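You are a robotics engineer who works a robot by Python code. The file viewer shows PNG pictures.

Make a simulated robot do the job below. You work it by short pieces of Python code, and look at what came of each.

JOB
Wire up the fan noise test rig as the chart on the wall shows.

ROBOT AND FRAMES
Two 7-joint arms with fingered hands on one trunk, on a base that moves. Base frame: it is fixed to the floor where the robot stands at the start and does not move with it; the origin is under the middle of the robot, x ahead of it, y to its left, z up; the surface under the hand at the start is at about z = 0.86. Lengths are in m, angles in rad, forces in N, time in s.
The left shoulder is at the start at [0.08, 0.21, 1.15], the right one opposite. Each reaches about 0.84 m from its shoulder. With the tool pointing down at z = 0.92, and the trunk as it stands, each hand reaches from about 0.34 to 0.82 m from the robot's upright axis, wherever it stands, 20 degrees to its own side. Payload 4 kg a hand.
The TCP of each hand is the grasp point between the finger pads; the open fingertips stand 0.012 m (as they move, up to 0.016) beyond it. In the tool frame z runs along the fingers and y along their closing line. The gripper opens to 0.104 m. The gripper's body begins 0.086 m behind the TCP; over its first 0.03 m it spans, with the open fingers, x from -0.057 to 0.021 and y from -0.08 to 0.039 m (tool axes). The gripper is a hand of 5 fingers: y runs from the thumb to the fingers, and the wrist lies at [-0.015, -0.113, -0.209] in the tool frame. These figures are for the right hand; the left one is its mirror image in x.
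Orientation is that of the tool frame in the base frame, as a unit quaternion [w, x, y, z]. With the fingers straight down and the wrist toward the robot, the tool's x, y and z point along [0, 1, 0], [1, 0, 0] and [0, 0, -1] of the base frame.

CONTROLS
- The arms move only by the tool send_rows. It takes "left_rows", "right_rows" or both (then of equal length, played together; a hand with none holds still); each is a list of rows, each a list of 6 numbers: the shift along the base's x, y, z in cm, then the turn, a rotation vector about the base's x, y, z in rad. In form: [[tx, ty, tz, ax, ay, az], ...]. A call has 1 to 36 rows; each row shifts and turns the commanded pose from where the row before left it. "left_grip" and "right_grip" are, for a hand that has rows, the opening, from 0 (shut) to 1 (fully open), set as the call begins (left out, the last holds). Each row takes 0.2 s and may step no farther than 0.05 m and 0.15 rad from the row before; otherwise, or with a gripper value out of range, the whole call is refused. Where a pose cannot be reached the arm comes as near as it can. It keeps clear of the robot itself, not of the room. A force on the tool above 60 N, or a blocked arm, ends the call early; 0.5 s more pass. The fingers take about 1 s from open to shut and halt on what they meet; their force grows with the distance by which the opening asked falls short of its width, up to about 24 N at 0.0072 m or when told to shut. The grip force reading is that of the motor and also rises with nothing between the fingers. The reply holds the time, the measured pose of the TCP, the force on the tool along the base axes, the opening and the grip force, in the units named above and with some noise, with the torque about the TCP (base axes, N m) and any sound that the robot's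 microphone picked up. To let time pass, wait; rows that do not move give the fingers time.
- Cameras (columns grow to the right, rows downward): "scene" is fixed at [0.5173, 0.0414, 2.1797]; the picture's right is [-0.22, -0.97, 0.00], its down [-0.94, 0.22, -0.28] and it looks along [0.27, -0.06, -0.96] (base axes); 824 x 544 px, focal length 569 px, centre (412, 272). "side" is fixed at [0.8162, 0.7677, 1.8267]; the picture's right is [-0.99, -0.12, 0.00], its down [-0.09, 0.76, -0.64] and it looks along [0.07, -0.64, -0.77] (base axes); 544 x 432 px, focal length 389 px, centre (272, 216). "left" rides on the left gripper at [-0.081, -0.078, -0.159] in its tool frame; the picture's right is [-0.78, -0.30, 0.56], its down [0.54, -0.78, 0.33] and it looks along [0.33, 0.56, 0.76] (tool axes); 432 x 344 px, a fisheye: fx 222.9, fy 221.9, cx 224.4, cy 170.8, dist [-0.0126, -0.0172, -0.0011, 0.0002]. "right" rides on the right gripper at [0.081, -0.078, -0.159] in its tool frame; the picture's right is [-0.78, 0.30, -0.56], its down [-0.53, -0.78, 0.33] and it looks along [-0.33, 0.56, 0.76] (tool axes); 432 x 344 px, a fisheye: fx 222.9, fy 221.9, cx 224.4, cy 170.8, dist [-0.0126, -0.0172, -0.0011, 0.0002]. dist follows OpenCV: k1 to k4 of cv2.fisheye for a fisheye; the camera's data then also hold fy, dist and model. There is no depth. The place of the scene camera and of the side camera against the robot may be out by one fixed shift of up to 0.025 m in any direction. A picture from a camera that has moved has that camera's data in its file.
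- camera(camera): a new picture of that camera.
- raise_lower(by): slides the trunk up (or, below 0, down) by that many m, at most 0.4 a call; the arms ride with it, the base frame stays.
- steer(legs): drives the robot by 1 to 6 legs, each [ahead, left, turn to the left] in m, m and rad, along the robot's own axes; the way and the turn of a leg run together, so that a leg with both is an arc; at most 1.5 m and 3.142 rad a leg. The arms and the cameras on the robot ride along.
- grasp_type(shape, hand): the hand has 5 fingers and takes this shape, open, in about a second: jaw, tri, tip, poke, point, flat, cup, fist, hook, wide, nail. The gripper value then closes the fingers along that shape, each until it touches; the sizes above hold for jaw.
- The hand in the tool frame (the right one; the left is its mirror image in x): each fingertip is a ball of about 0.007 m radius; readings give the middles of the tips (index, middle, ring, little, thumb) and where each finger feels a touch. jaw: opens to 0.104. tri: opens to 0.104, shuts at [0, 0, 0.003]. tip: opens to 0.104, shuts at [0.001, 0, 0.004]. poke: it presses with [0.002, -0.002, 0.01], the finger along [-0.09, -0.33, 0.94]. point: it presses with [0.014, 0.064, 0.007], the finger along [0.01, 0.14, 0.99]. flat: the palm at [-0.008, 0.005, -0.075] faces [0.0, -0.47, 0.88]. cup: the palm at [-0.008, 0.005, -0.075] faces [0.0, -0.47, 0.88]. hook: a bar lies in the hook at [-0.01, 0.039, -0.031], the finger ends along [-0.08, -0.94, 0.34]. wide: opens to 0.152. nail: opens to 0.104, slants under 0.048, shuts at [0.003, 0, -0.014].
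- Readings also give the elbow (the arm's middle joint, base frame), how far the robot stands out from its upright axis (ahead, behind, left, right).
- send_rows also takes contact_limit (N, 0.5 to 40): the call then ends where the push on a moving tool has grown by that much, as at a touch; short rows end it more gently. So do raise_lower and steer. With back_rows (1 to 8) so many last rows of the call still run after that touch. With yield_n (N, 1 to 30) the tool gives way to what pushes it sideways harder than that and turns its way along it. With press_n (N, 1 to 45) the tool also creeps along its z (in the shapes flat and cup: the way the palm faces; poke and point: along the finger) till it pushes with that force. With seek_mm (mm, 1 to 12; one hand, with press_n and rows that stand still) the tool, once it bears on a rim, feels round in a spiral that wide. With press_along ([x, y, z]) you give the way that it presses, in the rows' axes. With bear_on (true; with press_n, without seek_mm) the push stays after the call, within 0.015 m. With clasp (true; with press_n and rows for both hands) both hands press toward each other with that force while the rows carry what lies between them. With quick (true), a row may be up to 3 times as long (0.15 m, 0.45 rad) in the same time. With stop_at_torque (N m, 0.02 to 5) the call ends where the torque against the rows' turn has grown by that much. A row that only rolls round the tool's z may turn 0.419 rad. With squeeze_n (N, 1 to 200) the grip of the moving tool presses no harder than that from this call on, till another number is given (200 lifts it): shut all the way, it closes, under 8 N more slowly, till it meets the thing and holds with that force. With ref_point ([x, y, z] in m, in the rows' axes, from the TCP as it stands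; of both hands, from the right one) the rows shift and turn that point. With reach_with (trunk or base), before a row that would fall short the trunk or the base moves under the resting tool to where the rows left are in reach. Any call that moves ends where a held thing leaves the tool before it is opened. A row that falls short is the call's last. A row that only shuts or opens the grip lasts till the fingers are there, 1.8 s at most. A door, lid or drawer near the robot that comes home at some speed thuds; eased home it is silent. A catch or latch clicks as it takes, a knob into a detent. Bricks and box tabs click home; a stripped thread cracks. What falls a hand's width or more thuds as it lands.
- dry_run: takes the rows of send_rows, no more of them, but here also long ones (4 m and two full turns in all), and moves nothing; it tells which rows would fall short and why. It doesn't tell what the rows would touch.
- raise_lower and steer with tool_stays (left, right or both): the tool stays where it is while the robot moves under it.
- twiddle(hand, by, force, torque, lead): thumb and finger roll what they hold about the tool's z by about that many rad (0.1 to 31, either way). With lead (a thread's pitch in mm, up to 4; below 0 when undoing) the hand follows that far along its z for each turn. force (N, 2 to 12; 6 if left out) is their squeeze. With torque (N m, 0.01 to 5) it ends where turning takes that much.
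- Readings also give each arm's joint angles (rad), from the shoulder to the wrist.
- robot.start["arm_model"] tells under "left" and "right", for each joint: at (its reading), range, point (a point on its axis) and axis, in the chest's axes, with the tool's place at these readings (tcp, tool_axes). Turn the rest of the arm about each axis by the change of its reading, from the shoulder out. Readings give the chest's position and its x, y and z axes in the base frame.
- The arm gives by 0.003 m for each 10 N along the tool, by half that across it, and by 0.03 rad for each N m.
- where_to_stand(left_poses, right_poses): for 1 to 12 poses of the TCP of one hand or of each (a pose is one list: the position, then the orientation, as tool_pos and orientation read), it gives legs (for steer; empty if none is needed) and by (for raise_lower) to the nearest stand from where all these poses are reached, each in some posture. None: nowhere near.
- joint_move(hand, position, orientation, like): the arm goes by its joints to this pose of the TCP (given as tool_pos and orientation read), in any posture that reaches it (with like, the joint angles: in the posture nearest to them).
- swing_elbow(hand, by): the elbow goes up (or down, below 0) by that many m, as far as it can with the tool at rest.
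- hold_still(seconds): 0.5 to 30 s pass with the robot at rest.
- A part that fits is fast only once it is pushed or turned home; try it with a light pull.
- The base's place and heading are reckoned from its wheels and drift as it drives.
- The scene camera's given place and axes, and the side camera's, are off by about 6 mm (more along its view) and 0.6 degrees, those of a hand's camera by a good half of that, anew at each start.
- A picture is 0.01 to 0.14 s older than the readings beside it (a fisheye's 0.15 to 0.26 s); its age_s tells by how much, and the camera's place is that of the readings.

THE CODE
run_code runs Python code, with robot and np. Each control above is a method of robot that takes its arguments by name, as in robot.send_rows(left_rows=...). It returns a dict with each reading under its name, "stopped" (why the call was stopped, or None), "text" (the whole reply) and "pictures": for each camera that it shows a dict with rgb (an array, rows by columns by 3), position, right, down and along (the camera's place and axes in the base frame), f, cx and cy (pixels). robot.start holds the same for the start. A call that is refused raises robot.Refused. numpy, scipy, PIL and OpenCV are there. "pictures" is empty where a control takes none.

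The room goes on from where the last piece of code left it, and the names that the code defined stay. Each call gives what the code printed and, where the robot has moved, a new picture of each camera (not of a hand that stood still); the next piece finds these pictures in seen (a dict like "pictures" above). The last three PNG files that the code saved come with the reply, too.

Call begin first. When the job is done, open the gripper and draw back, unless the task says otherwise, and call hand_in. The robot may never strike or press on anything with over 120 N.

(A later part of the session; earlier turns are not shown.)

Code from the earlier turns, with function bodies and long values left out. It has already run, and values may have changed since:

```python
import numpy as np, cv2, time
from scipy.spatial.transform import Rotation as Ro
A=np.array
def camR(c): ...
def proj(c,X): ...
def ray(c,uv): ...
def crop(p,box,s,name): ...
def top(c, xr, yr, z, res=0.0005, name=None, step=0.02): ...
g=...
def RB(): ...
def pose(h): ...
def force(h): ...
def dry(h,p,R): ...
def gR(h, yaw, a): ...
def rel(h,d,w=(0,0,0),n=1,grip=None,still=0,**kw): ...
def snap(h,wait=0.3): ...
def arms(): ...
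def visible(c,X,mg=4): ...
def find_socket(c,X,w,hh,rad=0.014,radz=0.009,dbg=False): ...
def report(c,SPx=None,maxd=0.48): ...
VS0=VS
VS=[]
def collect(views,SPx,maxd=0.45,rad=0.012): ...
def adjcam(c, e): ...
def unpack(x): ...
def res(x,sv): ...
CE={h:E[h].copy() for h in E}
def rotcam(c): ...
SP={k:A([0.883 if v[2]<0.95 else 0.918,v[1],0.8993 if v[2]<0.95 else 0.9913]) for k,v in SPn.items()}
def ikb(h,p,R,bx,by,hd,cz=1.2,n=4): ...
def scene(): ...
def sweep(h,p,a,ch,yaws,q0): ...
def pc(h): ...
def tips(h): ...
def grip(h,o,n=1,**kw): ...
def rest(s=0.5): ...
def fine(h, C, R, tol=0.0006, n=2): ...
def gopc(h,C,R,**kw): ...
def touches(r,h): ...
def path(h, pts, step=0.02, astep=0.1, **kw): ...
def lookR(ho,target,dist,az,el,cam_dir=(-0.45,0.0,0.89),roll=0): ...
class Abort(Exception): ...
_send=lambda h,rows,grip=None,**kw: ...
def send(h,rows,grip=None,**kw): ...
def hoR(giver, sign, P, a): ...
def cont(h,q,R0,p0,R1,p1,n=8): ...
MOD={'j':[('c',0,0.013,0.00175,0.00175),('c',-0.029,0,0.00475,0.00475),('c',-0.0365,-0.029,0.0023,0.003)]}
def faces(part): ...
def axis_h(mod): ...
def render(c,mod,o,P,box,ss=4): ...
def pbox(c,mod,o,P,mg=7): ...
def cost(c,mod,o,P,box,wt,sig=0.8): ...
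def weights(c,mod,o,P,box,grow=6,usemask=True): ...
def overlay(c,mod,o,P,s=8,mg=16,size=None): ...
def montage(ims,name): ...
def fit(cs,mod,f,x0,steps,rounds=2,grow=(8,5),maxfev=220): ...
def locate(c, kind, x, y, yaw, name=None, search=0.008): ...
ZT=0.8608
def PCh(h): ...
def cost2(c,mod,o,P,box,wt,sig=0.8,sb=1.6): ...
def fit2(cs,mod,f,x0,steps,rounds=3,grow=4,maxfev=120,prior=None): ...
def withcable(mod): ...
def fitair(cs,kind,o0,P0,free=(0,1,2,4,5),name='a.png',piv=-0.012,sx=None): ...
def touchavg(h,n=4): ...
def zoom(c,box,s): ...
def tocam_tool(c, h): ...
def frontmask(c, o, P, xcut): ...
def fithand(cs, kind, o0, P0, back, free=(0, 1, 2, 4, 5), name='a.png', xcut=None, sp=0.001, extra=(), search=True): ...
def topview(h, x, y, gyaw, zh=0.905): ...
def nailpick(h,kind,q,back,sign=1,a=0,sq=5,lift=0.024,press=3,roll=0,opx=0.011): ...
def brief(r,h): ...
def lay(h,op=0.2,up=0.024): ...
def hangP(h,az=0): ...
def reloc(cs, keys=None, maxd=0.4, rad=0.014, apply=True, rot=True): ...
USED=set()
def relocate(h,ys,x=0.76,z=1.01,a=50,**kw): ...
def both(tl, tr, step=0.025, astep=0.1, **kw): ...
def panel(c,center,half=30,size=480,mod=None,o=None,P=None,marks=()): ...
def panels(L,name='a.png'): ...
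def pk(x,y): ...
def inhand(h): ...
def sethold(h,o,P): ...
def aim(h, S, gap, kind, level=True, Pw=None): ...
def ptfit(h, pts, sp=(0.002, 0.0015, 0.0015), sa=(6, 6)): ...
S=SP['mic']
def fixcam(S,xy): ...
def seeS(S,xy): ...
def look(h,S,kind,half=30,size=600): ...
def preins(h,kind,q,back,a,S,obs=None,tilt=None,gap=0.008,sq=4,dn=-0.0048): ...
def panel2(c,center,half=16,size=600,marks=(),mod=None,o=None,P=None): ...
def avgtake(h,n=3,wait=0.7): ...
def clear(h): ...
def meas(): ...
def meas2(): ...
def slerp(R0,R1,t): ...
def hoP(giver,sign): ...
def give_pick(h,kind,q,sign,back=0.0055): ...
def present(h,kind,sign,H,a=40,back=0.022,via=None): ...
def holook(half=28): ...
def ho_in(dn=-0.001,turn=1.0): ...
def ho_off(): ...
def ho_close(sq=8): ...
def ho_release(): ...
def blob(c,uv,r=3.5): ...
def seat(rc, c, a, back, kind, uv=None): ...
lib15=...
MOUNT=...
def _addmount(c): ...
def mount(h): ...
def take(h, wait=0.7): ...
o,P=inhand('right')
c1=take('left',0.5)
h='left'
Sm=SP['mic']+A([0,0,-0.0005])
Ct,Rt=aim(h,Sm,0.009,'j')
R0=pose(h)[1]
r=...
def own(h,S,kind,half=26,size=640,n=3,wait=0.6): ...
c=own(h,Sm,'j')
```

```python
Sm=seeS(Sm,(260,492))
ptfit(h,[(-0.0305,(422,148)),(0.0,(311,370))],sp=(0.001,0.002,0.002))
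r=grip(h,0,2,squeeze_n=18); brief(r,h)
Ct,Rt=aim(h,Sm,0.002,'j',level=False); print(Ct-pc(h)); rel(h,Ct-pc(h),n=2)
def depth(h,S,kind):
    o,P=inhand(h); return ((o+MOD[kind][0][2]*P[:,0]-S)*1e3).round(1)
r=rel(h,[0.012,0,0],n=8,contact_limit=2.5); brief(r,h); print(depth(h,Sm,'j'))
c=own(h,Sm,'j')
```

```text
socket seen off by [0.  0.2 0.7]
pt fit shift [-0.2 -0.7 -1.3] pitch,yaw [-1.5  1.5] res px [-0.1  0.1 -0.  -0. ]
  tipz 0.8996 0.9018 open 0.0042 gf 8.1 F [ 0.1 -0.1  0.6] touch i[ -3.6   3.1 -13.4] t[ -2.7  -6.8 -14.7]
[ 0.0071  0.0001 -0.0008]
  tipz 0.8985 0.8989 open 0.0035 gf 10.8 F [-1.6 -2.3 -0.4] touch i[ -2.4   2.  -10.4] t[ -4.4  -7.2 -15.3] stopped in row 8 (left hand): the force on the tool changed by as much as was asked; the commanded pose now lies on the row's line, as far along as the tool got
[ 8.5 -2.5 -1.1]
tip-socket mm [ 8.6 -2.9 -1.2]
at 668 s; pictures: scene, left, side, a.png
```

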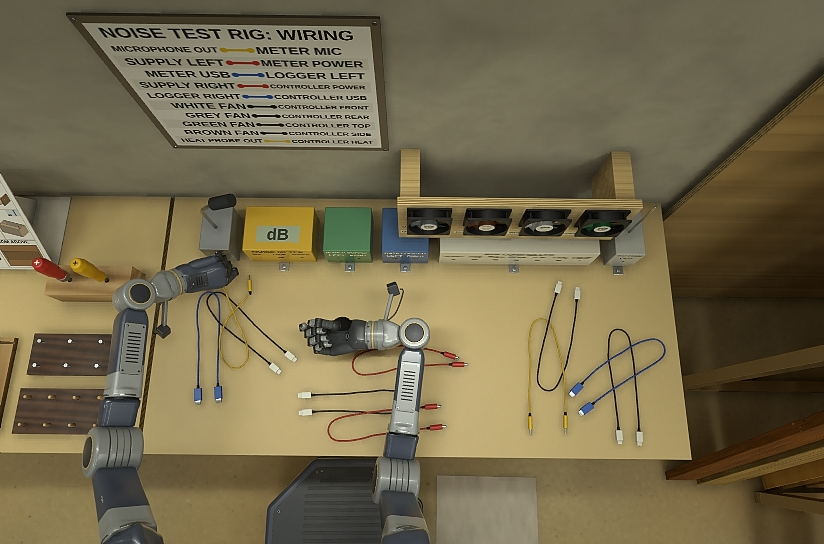

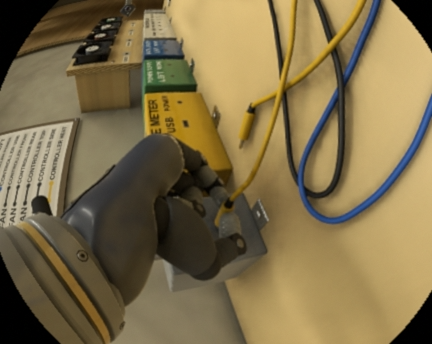

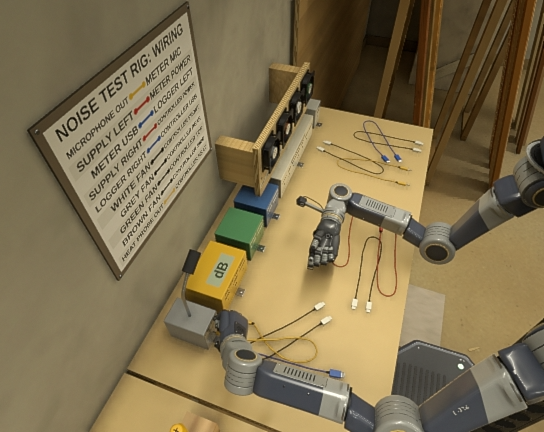

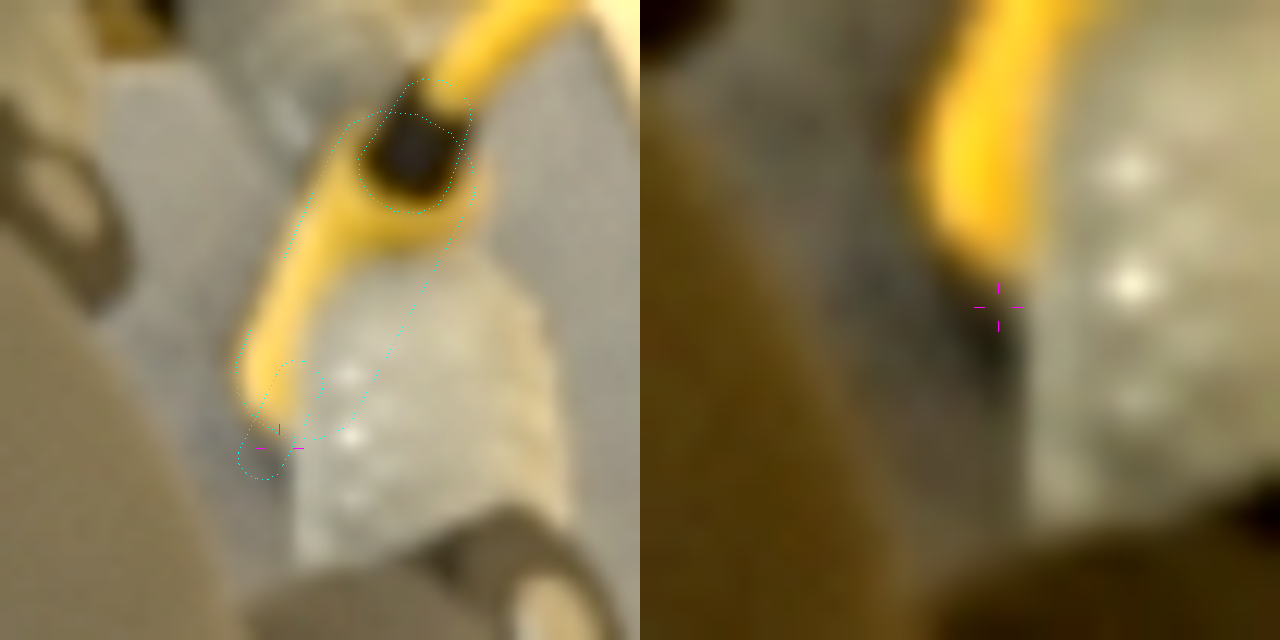

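```python
def XB(): return [float(x) for x in RB()@A([1.,0,0])]
for F in (4,8,12):
    r=send(h,[[0.]*6]*7,press_n=F,press_along=XB(),yield_n=2); brief(r,h); print(F,depth(h,Sm,'j'),r.get(h+'_mean force'))
c=own(h,Sm,'j')
```

```text
tipz 0.8986 0.8999 open 0.0035 gf 18.4 F [-2.9 -1.7  0.3] touch i[ -2.6   2.1 -11.2] t[ -2.8  -6.4 -13. ]
4 [ 8.8 -2.9 -1.5] [-3.39, -1.49, -0.02]
  tipz 0.8976 0.8988 open 0.0044 gf 18.3 F [-5.9 -1.4  0. ] touch i[ -1.6   1.8 -12.3] t[ -3.3  -6.7 -14.6]
8 [11.8 -2.1 -2.7] [-4.33, -0.32, 0.1]
  tipz 0.8979 0.8999 open 0.0046 gf 17.5 F [-11.8  -0.6  -0.4] touch i[ -2.4   1.8 -13.5] l[ 47.4   9.7 -39.2] t[ -3.8  -7.1 -14.6]
12 [14.7 -2.5 -2.2] [-9.76, 1.66, -0.05]
tip-socket mm [14.7 -2.5 -2.2]
at 673 s; pictures: scene, left, side, a.png
```

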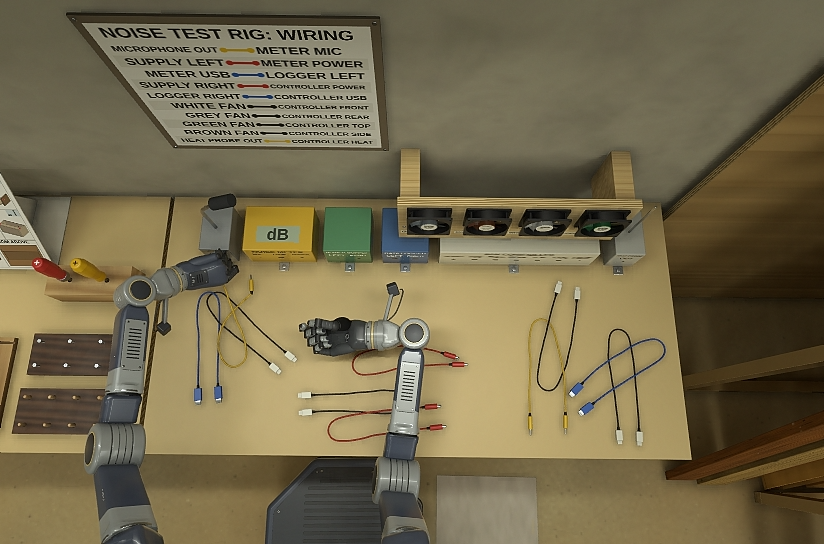

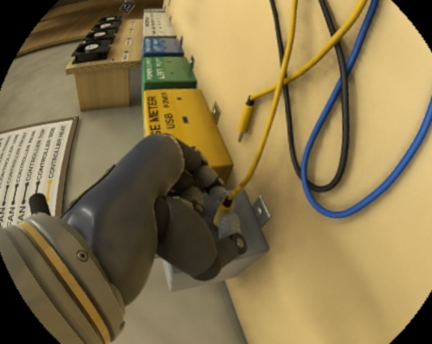

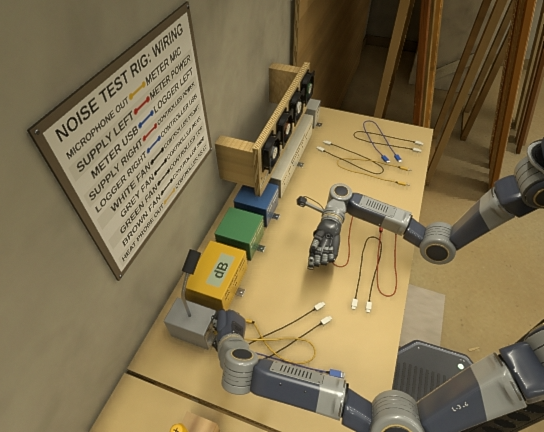

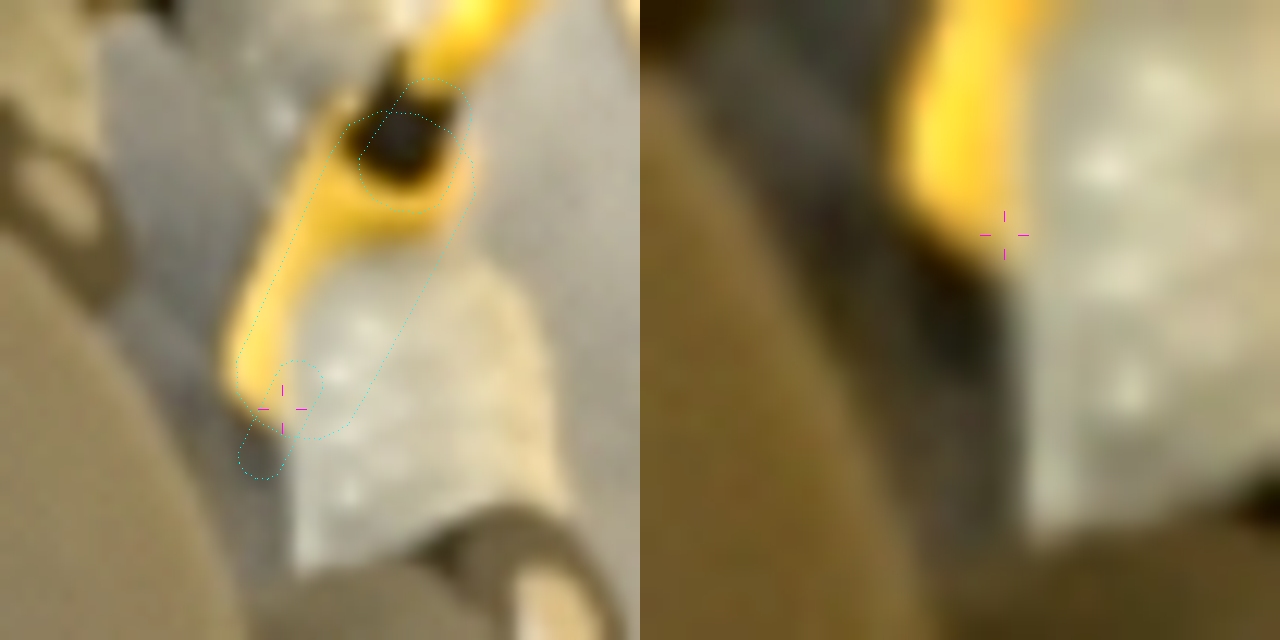

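```python
rel(h,[-0.0015,0,0]); grip(h,0.2,3); rest(0.5)
C=A([S[0]-0.021,S[1]-0.002,S[2]+0.0003]); print(pc(h),C)
gopc(h,C,gR(h,0,52),step=0.004,astep=0.05); fine(h,C,gR(h,0,52),n=1,tol=0.0012)
r=grip(h,0,6,squeeze_n=15); brief(r,h); x0=pc(h)[0]
for F in (5,12):
    r=send(h,[[0.]*6]*7,press_n=F,press_along=XB(),yield_n=2); brief(r,h); print(F,(pc(h)[0]-x0)*1e3,r.get(h+'_mean force'))
for i in range(5):
    r=rel(h,[-0.001,0,0],n=1,still=3); print((pc(h)[0]-x0)*1e3,(RB().T@A(r[h+'_mean force'])).round(1),g.st[h+'_grip_force'])
    if (RB().T@A(r[h+'_mean force']))[0]>1.5: break
```

```text
[0.8601 0.5928 0.8989] [0.862  0.5967 0.8996]
  tipz 0.8962 0.8996 open 0.0031 gf 10.8 F [-0.7  0.1  0.3] touch i[ -3.1   1.9 -12.2] t[ -2.5  -7.6 -12.6]
  tipz 0.8985 0.8998 open 0.0035 gf 15.2 F [-5.2 -0.3 -0.4] touch i[ -1.    2.2 -10.6] t[ -2.5  -8.6 -11.2]
5 -0.4192124367983219 [-3.58, 0.95, -0.08]
  tipz 0.8963 0.8982 open 0.0039 gf 15.1 F [-11.9   0.6   0. ] touch i[ -0.6   1.6 -11.2] t[ -2.7  -7.  -14.8]
12 2.547458049363849 [-8.54, 2.15, -0.04]
2.31646256182394 [-8.2  0.4 -0.1] 15.1
2.31646256182394 [-7.4  1.3  0.1] 14.9
2.1955585135904343 [-5.5  0.5  0. ] 14.8
1.9608958431341916 [-3.4  0.7 -0.1] 15.3
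1.111848647870839 [-3.   0.6  0.3] 14.3
at 691 s; pictures: scene, left, side
```

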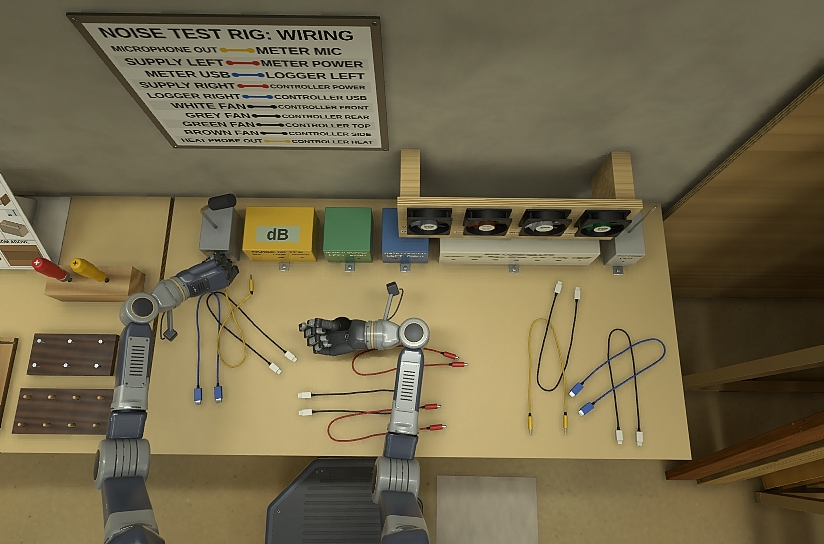

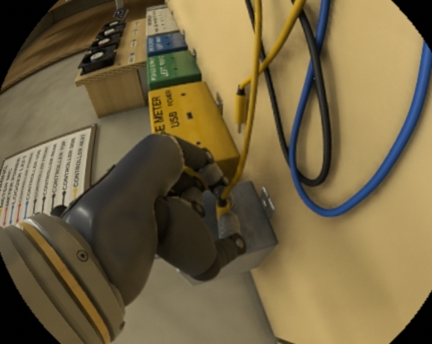

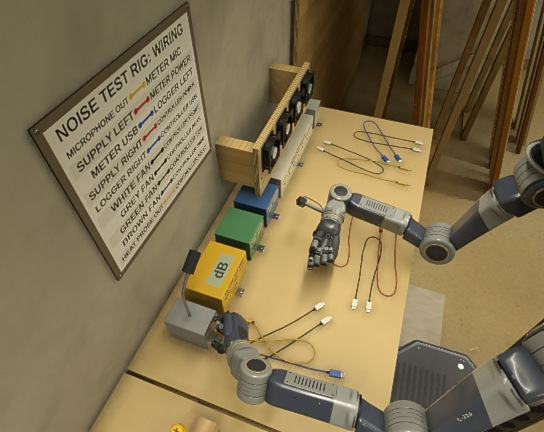

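```python
def MF(r,h): return (RB().T@A(r[h+'_mean force']))
for i in range(7):
    r=rel(h,[-0.001,0,0],n=1,still=3); print(round((pc(h)[0]-x0)*1e3,1),MF(r,h).round(1),g.st[h+'_grip_force'])
    if MF(r,h)[0]>1.8: break
r=send(h,[[0.]*6]*8,press_n=7,press_along=XB(),yield_n=2); print(round((pc(h)[0]-x0)*1e3,1)); 
rel(h,[-0.003,0,0],still=1); grip(h,0.22,3)
rel(h,[-0.012,0,0.02],n=3)
gopc(h,(0.825,0.53,0.955),gR(h,-10,25)); c=take(h)
panels([panel(c,S-[0.012,0,0],36,700,MOD['j'],S,np.eye(3))])
```

```text
0.9 [-2.   0.6 -0.2] 12.6
0.7 [ 0.6  0.5 -0. ] 11.7
-1.2 [ 2.3 -0.5 -1. ] 14.9
2.0
at 704 s; pictures: scene, left, side, a.png
```

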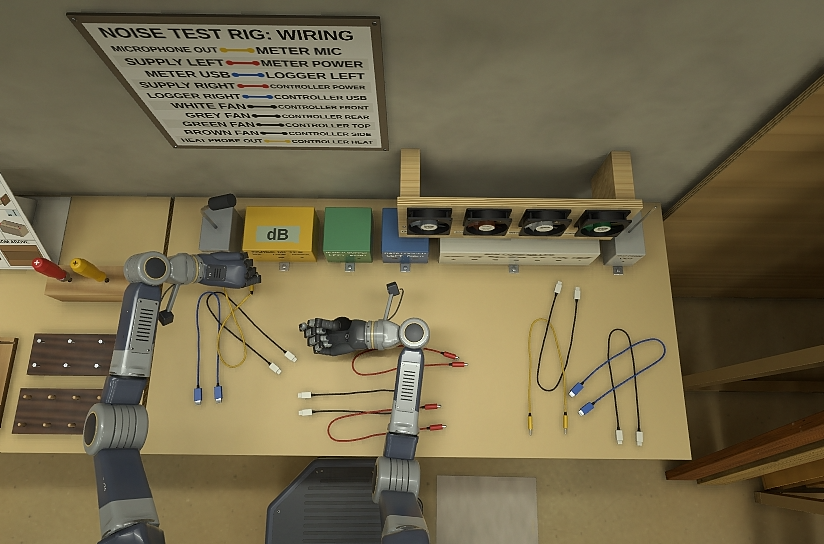

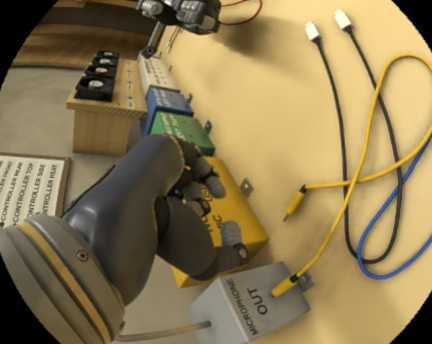

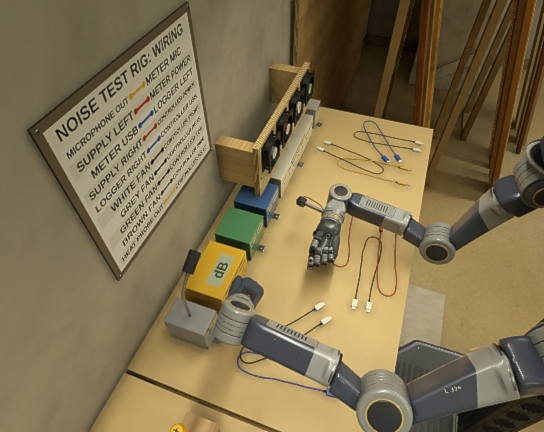

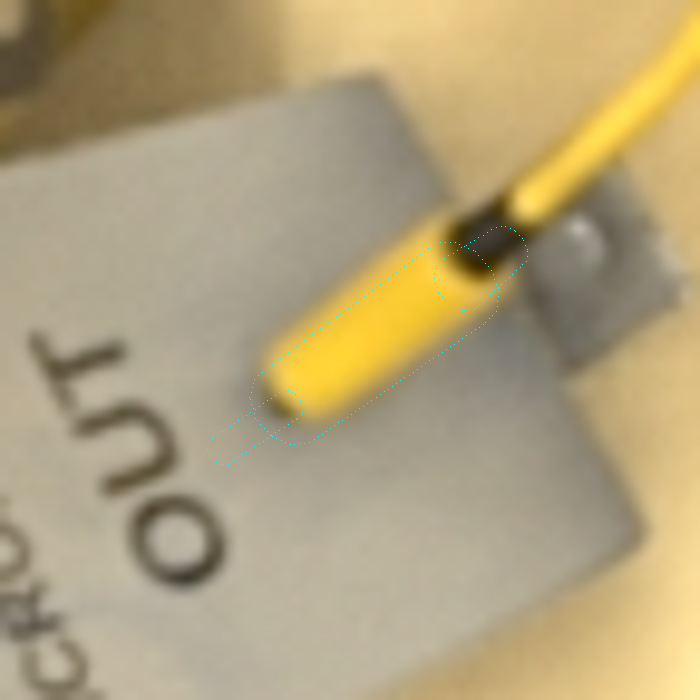

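```python
C=A([S[0]-0.0045-0.021,S[1]-0.0015,S[2]+0.0008]); R=gR(h,0,50)
gopc(h,C+[-0.008,0,0.03],R,grip=0.22); gopc(h,C,R,step=0.008); fine(h,C,R,n=1,tol=0.0012)
print(seat(h,take(h,0),50,0.021,'j'))
r=grip(h,0,8,squeeze_n=24); brief(r,h); x0=pc(h)[0]; print(seat(h,take(h,0.5),50,0.021,'j'))
for F in (8,13,17,21):
    r=send(h,[[0.]*6]*8,press_n=F,press_along=XB(),yield_n=1.5); brief(r,h); print(F,round((pc(h)[0]-x0)*1e3,1),MF(r,h).round(1),seat(h,take(h,0),50,0.021,'j'))
```

```text
(array([ 2.4, -0.3]), array([224.2, 205.9]))
  tipz 0.8962 0.9015 open 0.0030 gf 10.8 F [ 1.   0.  -0.8] touch i[ -3.5   2.6 -12.6] t[ -2.1  -6.7 -14.6]
(array([3.8, 0.1]), array([224.4, 207.7]))
  tipz 0.8965 0.9008 open 0.0032 gf 24.1 F [-6.6  0.2  0.4] touch i[ -3.2   1.3 -15.8] t[ -0.8  -6.6 -16. ]
8 0.7 [-5.4  0.2 -0.1] (array([2.3, 2.9]), array([220.2, 206.9]))
  tipz 0.8915 0.8934 open 0.0001 gf 24.0 F [-4.5  1.5 -1. ] touch -
13 12.3 [-5.9  1.6 -1. ] (array([0.4, 0.7]), array([222.2, 204.1]))
  tipz 0.8907 0.8927 open 0.0001 gf 23.7 F [-14.    1.6  -1.4] touch r[ 33.1  16.9 -30.8] l[ 46.7  10.2 -39.9]
17 18.1 [-12.2   1.5  -0.8] (array([2.2, 1. ]), array([222.5, 206.3]))
  tipz 0.8912 0.8937 open 0.0001 gf 23.8 F [-23.1   0.6   0.2] touch -
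21 18.3 [-20.    1.5  -0.2] (array([1.2, 1.9]), array([221. , 205.4]))
at 718 s; pictures: scene, left, side
```

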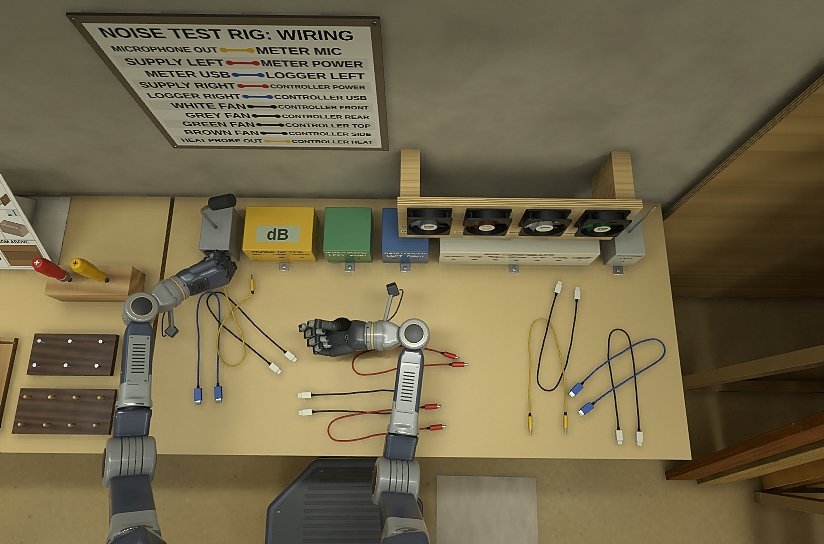

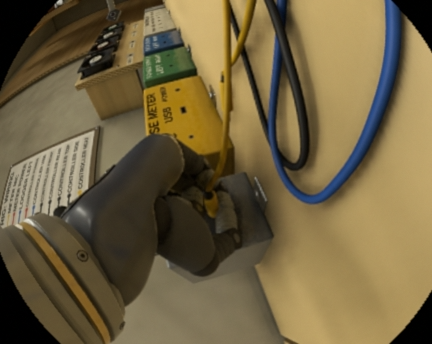

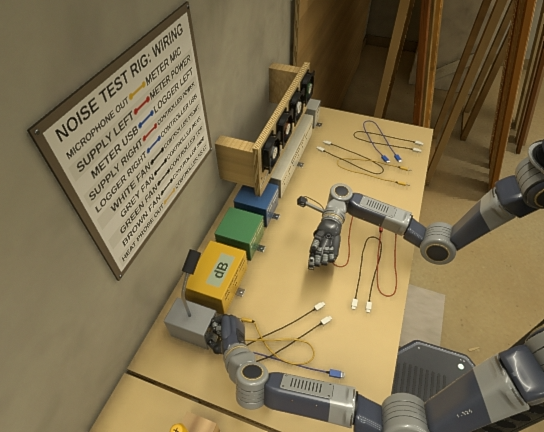

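```python
try: r=rel(h,[-0.014,0,0],n=4)
except Abort: r=rel(h,[-0.012,0,0],n=4)
brief(r,h); grip(h,0.26,4); print(pc(h),force(h))
gopc(h,(0.84,S[1]-0.002,0.935),gR(h,0,45),step=0.01)
gopc(h,(0.825,0.53,0.955),gR(h,-10,25)); c=take(h); report(c)
panels([panel(c,S-[0.012,0,0],36,700,MOD['j'],S,np.eye(3))])
```

```text
tipz 0.8916 0.8931 open 0.0001 gf 22.1 F [ 4.2  0.4 -3.3] touch -
[0.8734 0.5992 0.8934] [-0.7058 -0.4816  1.3   ]
left [0.709 0.626 1.054] mic(-0.6,2.0)
at 725 s; pictures: scene, left, side, a.png
```

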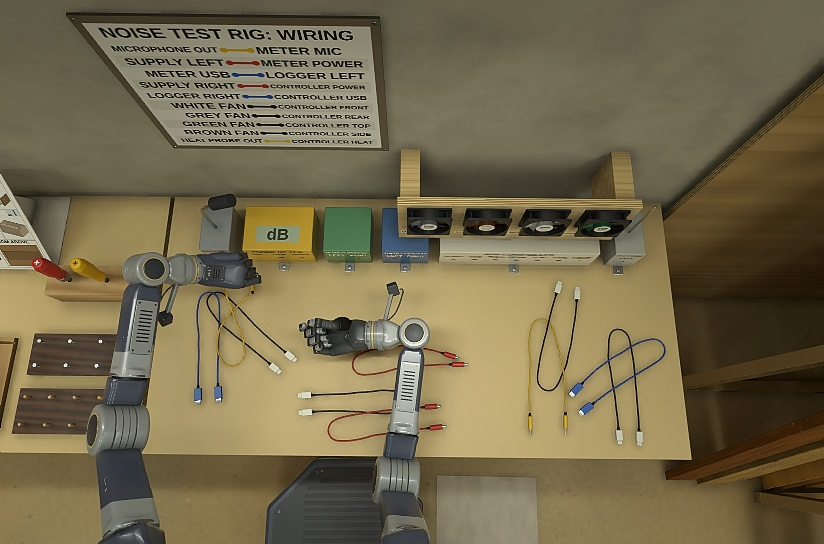

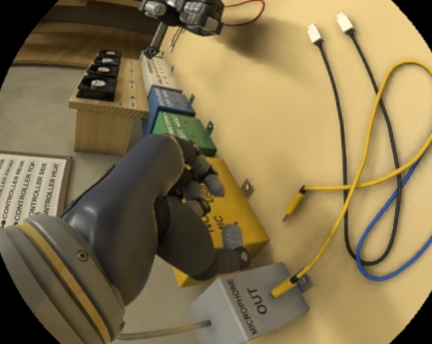

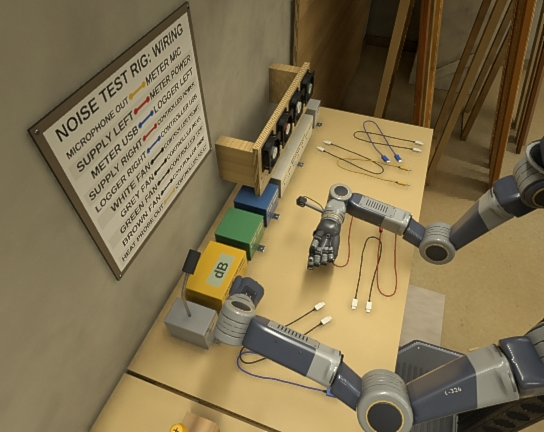

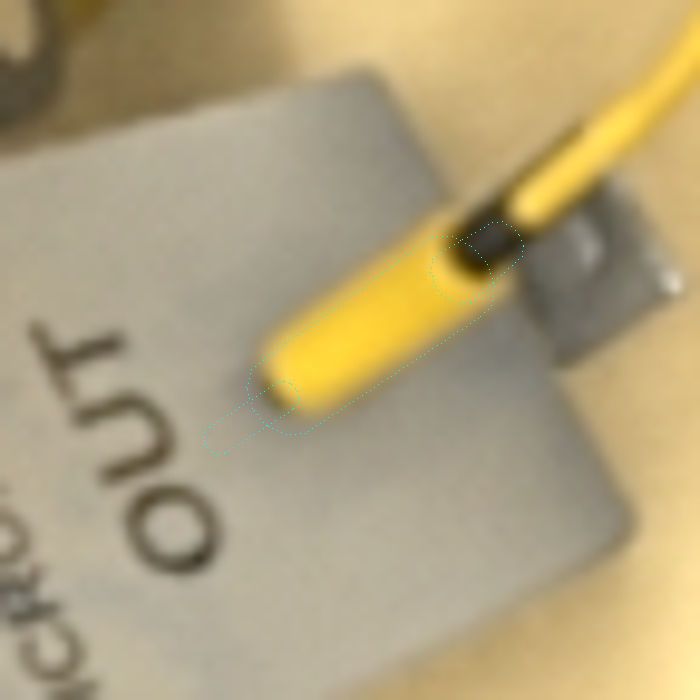

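```python
path(h,[(A([0.76,0.56,1.05]),gR(h,30,15)),(A([0.76,0.62,1.06]),gR(h,130,0))],step=0.035,astep=0.13)
print(dry(h,[0.86,0.68,1.0],gR(h,138,0)).split('\n')[0])
gopc(h,(0.86,0.68,1.0),gR(h,138,0),step=0.02); c=avgtake(h,4); print(c['position'])
top(c,(0.83,0.91),(0.55,0.65),0.8993,0.000125,'a.png',0.01); arms()
```

```text
every row is in reach
[0.8664 0.5735 1.1432]
left tcp [0.858 0.683 0.985] elbow [0.487 0.686 1.117] q [0.398, 1.258, -0.892, 0.827, 0.309, -1.463, 1.019]
right tcp [0.698 0.372 1.019] elbow [0.384 0.167 0.955] q [-0.166, 0.572, 0.328, 1.087, 1.365, -1.686, 1.63]
chest [0.1618 0.3499 1.219 ] base [0.1611 0.3487 0.6875]
at 732 s; pictures: scene, left, side, a.png
```

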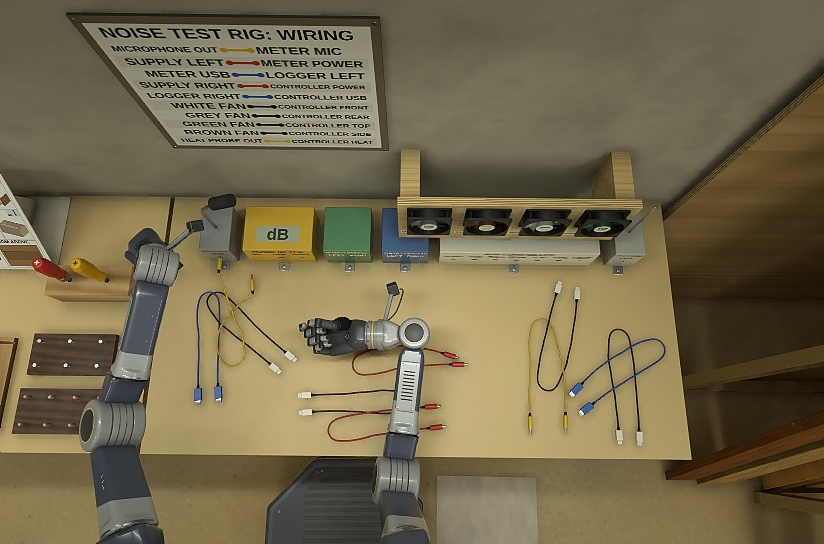

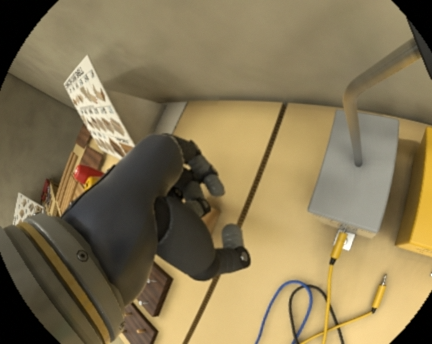

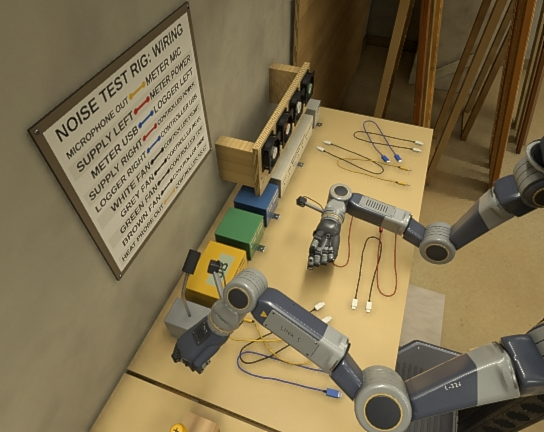

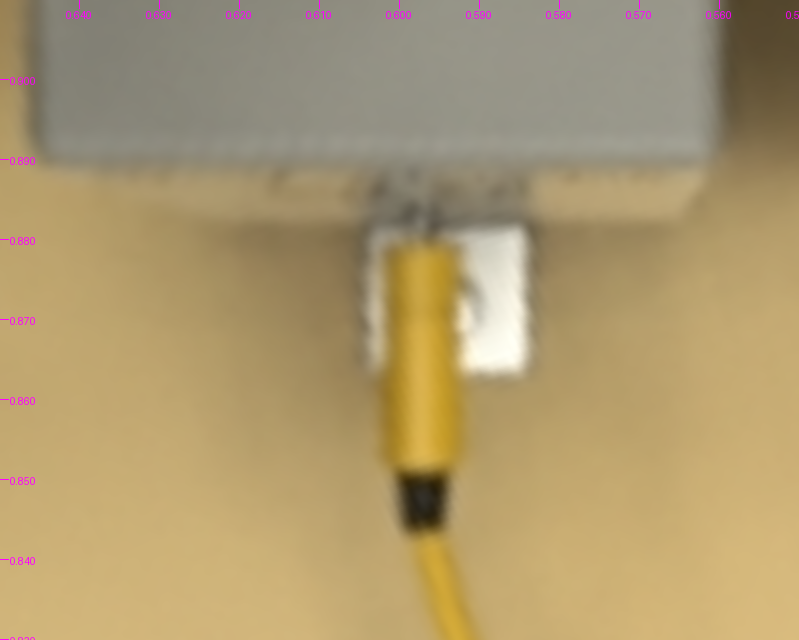

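```python
path(h,[(A([0.76,0.62,1.06]),gR(h,130,0)),(A([0.76,0.58,1.03]),gR(h,20,35))],step=0.035,astep=0.13)
R=gR(h,0,55); C=A([S[0]-0.0047-0.0375,S[1]-0.0015,S[2]+0.001])
gopc(h,C+[-0.006,0,0.03],R,grip=0.18); gopc(h,C,R,step=0.008); fine(h,C,R,n=1,tol=0.0012)
c=take(h,0); print(seat(h,c,55,0.0375,'j'))
r=grip(h,0,6,squeeze_n=8); brief(r,h); c2=take(h,0.5); print(seat(h,c2,55,0.0375,'j'))
panels([panel(c_,S-[0.025,0,0],26,560,MOD['j'],S-[0.0047,0,0],np.eye(3)) for c_ in (c,c2)])
```

```text
(array([ 2.7, -1.1]), array([224.7, 215. ]))
  tipz 0.8996 0.9013 open 0.0008 gf 3.5 F [-0.9 -0.2 -0.1] touch i[ -0.7  -0.1 -10.1] t[ -0.9  -4.5 -12.3]
(array([-3.7, -3.2]), array([224.7, 207.8]))
at 743 s; pictures: scene, left, side, a.png
```

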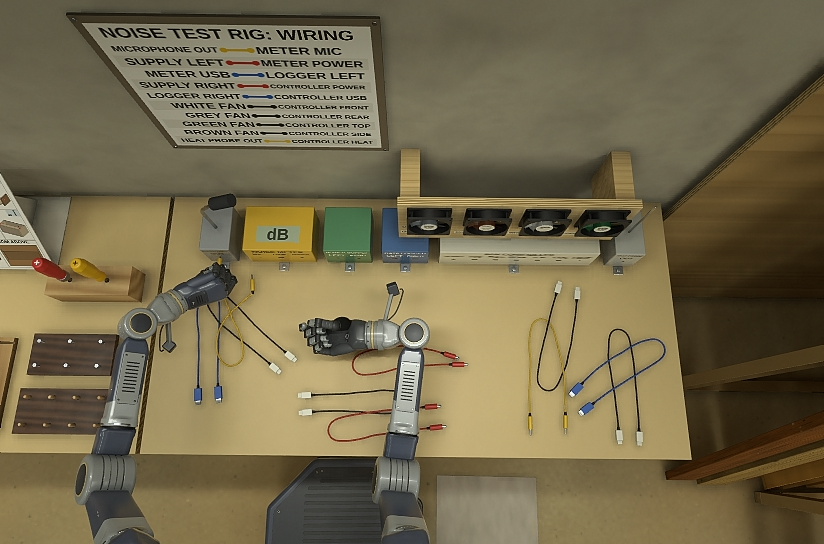

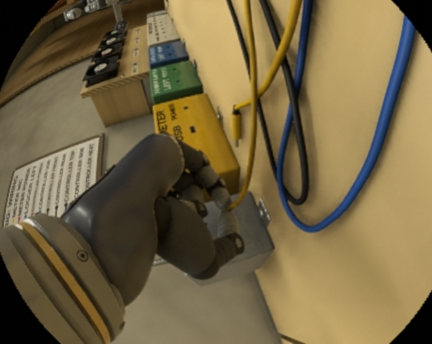

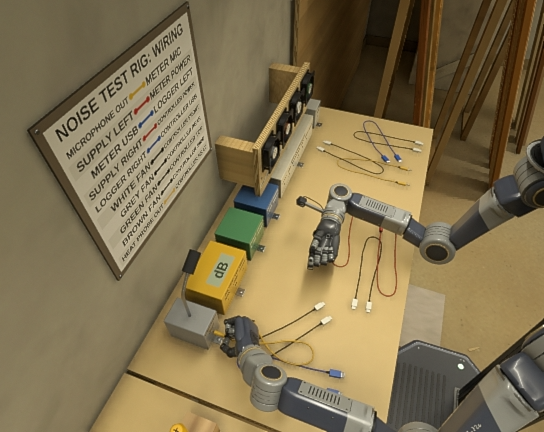

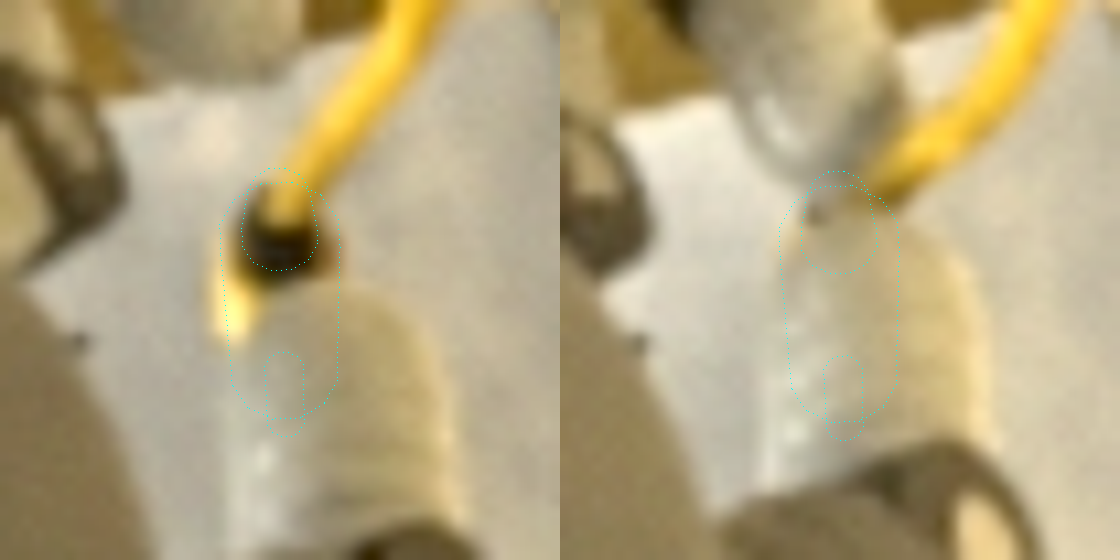

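```python
def push(h,Fmax=26,dmax=0.010,step=0.0015,nmax=16,minopen=None):
    p0=pc(h); log=[]
    for i in range(nmax):
        r=rel(h,[step,0,0],n=1,still=3); F=MF(r,h); d=pc(h)-p0; t=r.get(h+'_touch') or [None]*5
        print('%d adv %s F %s open %.4f gf %.1f'%(i,(d*1e3).round(1),F.round(1),g.st[h+'_opening'],g.st[h+'_grip_force']),''.join('imrlt'[k] for k in range(5) if t[k] is not None))
        if -F[0]>Fmax or d[0]>dmax or (minopen and g.st[h+'_opening']<minopen) or t[2] is not None or t[3] is not None: break
    return F
def unload(h,thr=1.5):
    for i in range(8):
        r=rel(h,[0,0,0],still=2) if i==0 else rel(h,[-min(0.004,max(0.001,-F[0]*0.00045)),0,0],still=2); F=MF(r,h)
        if -F[0]<thr: break
push(h,26,0.013);
```

```text
0 adv [ 0.3 -0.4 -0.1] F [-2.7 -0.  -0. ] open 0.0009 gf 7.9 it
1 adv [ 0.4 -1.9 -0.1] F [-5.6 -0.4 -0.2] open 0.0009 gf 8.0 it
2 adv [ 1.5 -2.3  0.1] F [-6.2 -0.6  0.1] open 0.0010 gf 8.2 it
3 adv [ 1.7 -1.4 -0.1] F [-8.6 -0.4 -0.2] open 0.0013 gf 8.4 it
4 adv [ 2.  -1.1 -0.2] F [-9.8 -0.4  0.1] open 0.0021 gf 8.6 it
5 adv [ 3.  -2.2 -0.7] F [-12.2   0.3   0. ] open 0.0024 gf 8.6 it
6 adv [ 4.2 -0.9 -2.1] F [-10.1   0.3   0.2] open 0.0024 gf 8.2 it
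['heard: snap']
7 adv [ 7.7 -1.8 -1.8] F [-10.1   0.7  -0. ] open 0.0024 gf 8.1 it
8 adv [ 7.9 -1.9 -1.7] F [-12.9   0.5  -0.1] open 0.0025 gf 8.0 it
9 adv [ 7.7 -1.6 -1.9] F [-15.6   1.2  -0.1] open 0.0028 gf 8.2 it
10 adv [ 8.  -1.6 -2.1] F [-18.   1.  -0.] open 0.0031 gf 7.9 it
11 adv [ 8.5 -1.4 -2.5] F [-20.6   0.8  -0.2] open 0.0036 gf 7.6 it
12 adv [10.8 -1.7 -3.3] F [-21.8   1.4  -0. ] open 0.0036 gf 8.3 it
13 adv [11.4 -4.4 -3.9] F [-24.2   0.3   0.1] open 0.0041 gf 8.6 it
14 adv [11.8 -3.3 -4.5] F [-24.2   0.5  -0.2] open 0.0036 gf 8.6 it
15 adv [12.  -3.5 -4.6] F [-26.7   0.8   0.2] open 0.0040 gf 8.1 it
at 758 s; pictures: scene, left, side
```

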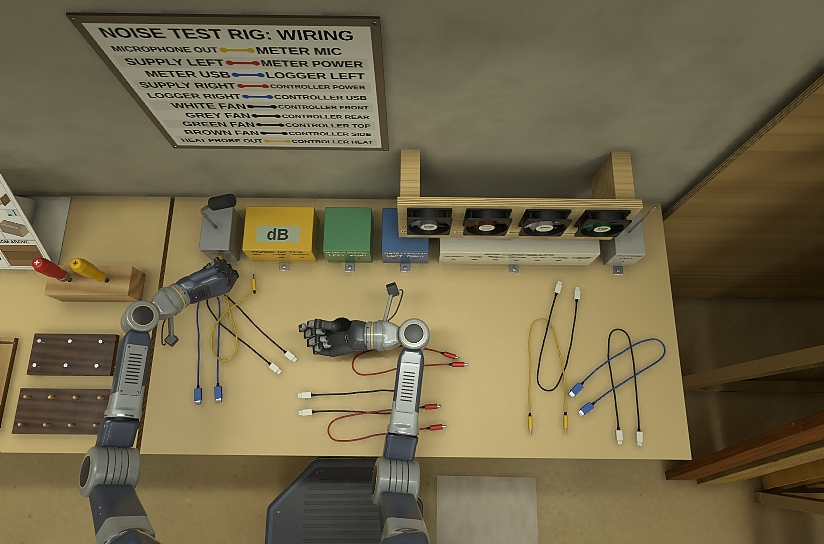

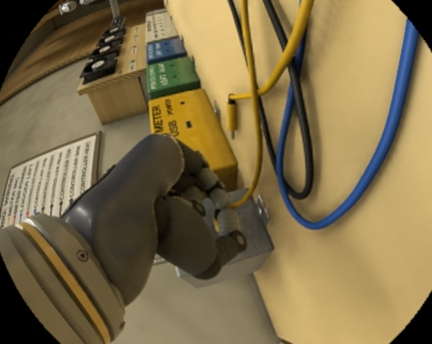

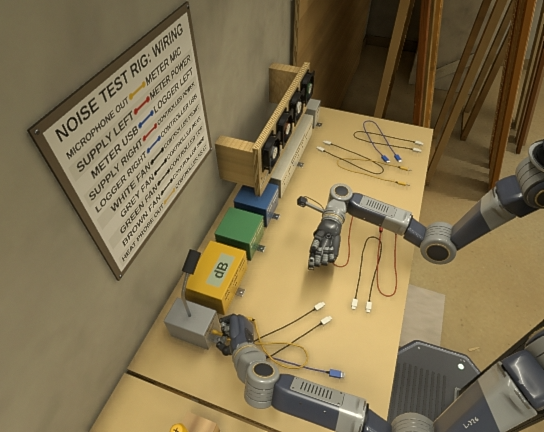

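```python
unload(h); grip(h,0.2,3); rel(h,[-0.008,0,0.03],n=3)
path(h,[(A([0.76,0.56,1.05]),gR(h,30,15)),(A([0.76,0.62,1.06]),gR(h,130,0))],step=0.035,astep=0.13)
gopc(h,(0.86,0.68,1.0),gR(h,138,0),step=0.02); c=avgtake(h,4)
top(c,(0.83,0.91),(0.55,0.65),0.8993,0.0002,'a.png',0.01)
top(c,(0.72,0.87),(0.46,0.62),0.8655,0.0003,'b.png',0.01)
```

```text
at 772 s; pictures: scene, left, side, a.png, b.png
```

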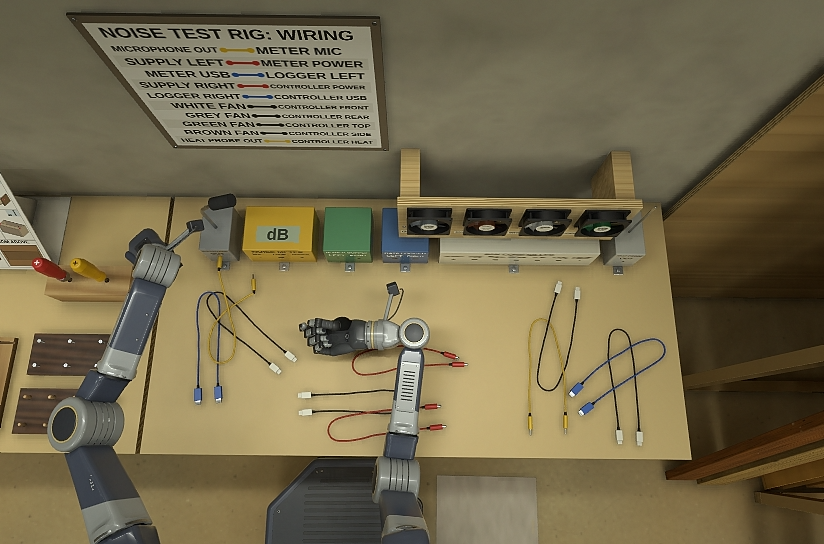

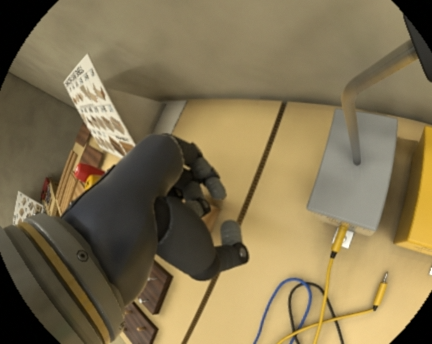

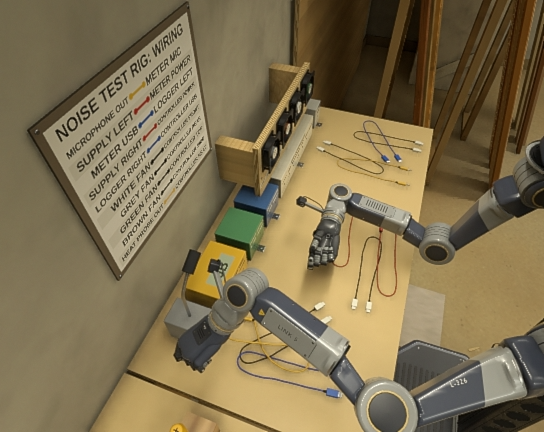

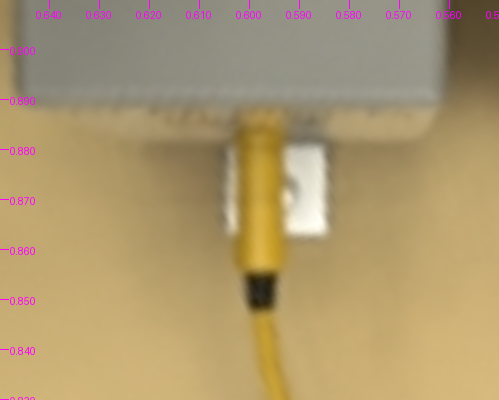

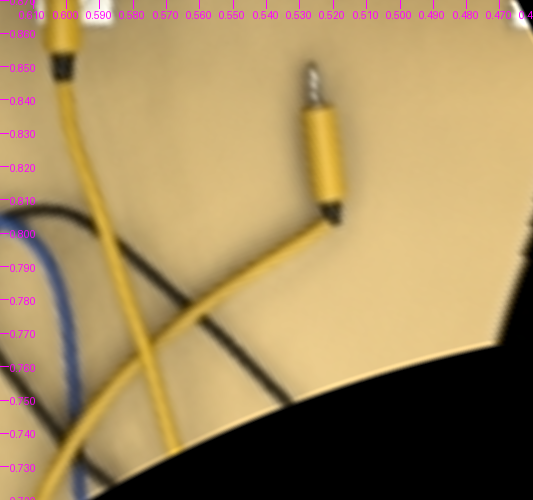

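```python
USED.add('mic')
arms()
R0=pose('right')[1]; R1=gR('right',-60,10)
path('right',[((0.66,0.27,1.06),slerp(R0,R1,0.35)),((0.6,0.15,1.07),R1)],step=0.025,astep=0.12)
path('left',[((0.76,0.64,1.06),gR('left',130,0)),((0.70,0.66,1.08),gR('left',60,10))],step=0.025,astep=0.12)
arms()
cs=scene(); top(cs,(0.42,0.95),(-0.48,0.75),ZT,0.001,'a.png',0.05)
```

```text
left tcp [0.856 0.682 0.986] elbow [0.488 0.711 1.153] q [0.468, 1.388, -1.225, 0.833, 0.618, -1.415, 1.147]
right tcp [0.698 0.373 1.019] elbow [0.383 0.173 0.951] q [-0.166, 0.574, 0.328, 1.093, 1.367, -1.686, 1.637]
chest [0.1626 0.3484 1.2159] base [0.1611 0.3487 0.6875]
left tcp [0.701 0.664 1.067] elbow [0.35  0.829 1.144] q [1.094, 1.356, -1.127, 1.614, 1.281, -1.344, -0.185]
right tcp [0.602 0.144 1.056] elbow [ 0.363 -0.106  1.094] q [1.054, 1.183, -1.089, 2.128, 1.066, -1.611, 0.243]
chest [0.1604 0.3493 1.2162] base [0.1611 0.3487 0.6875]
at 782 s; pictures: scene, right, left, side, a.png
```

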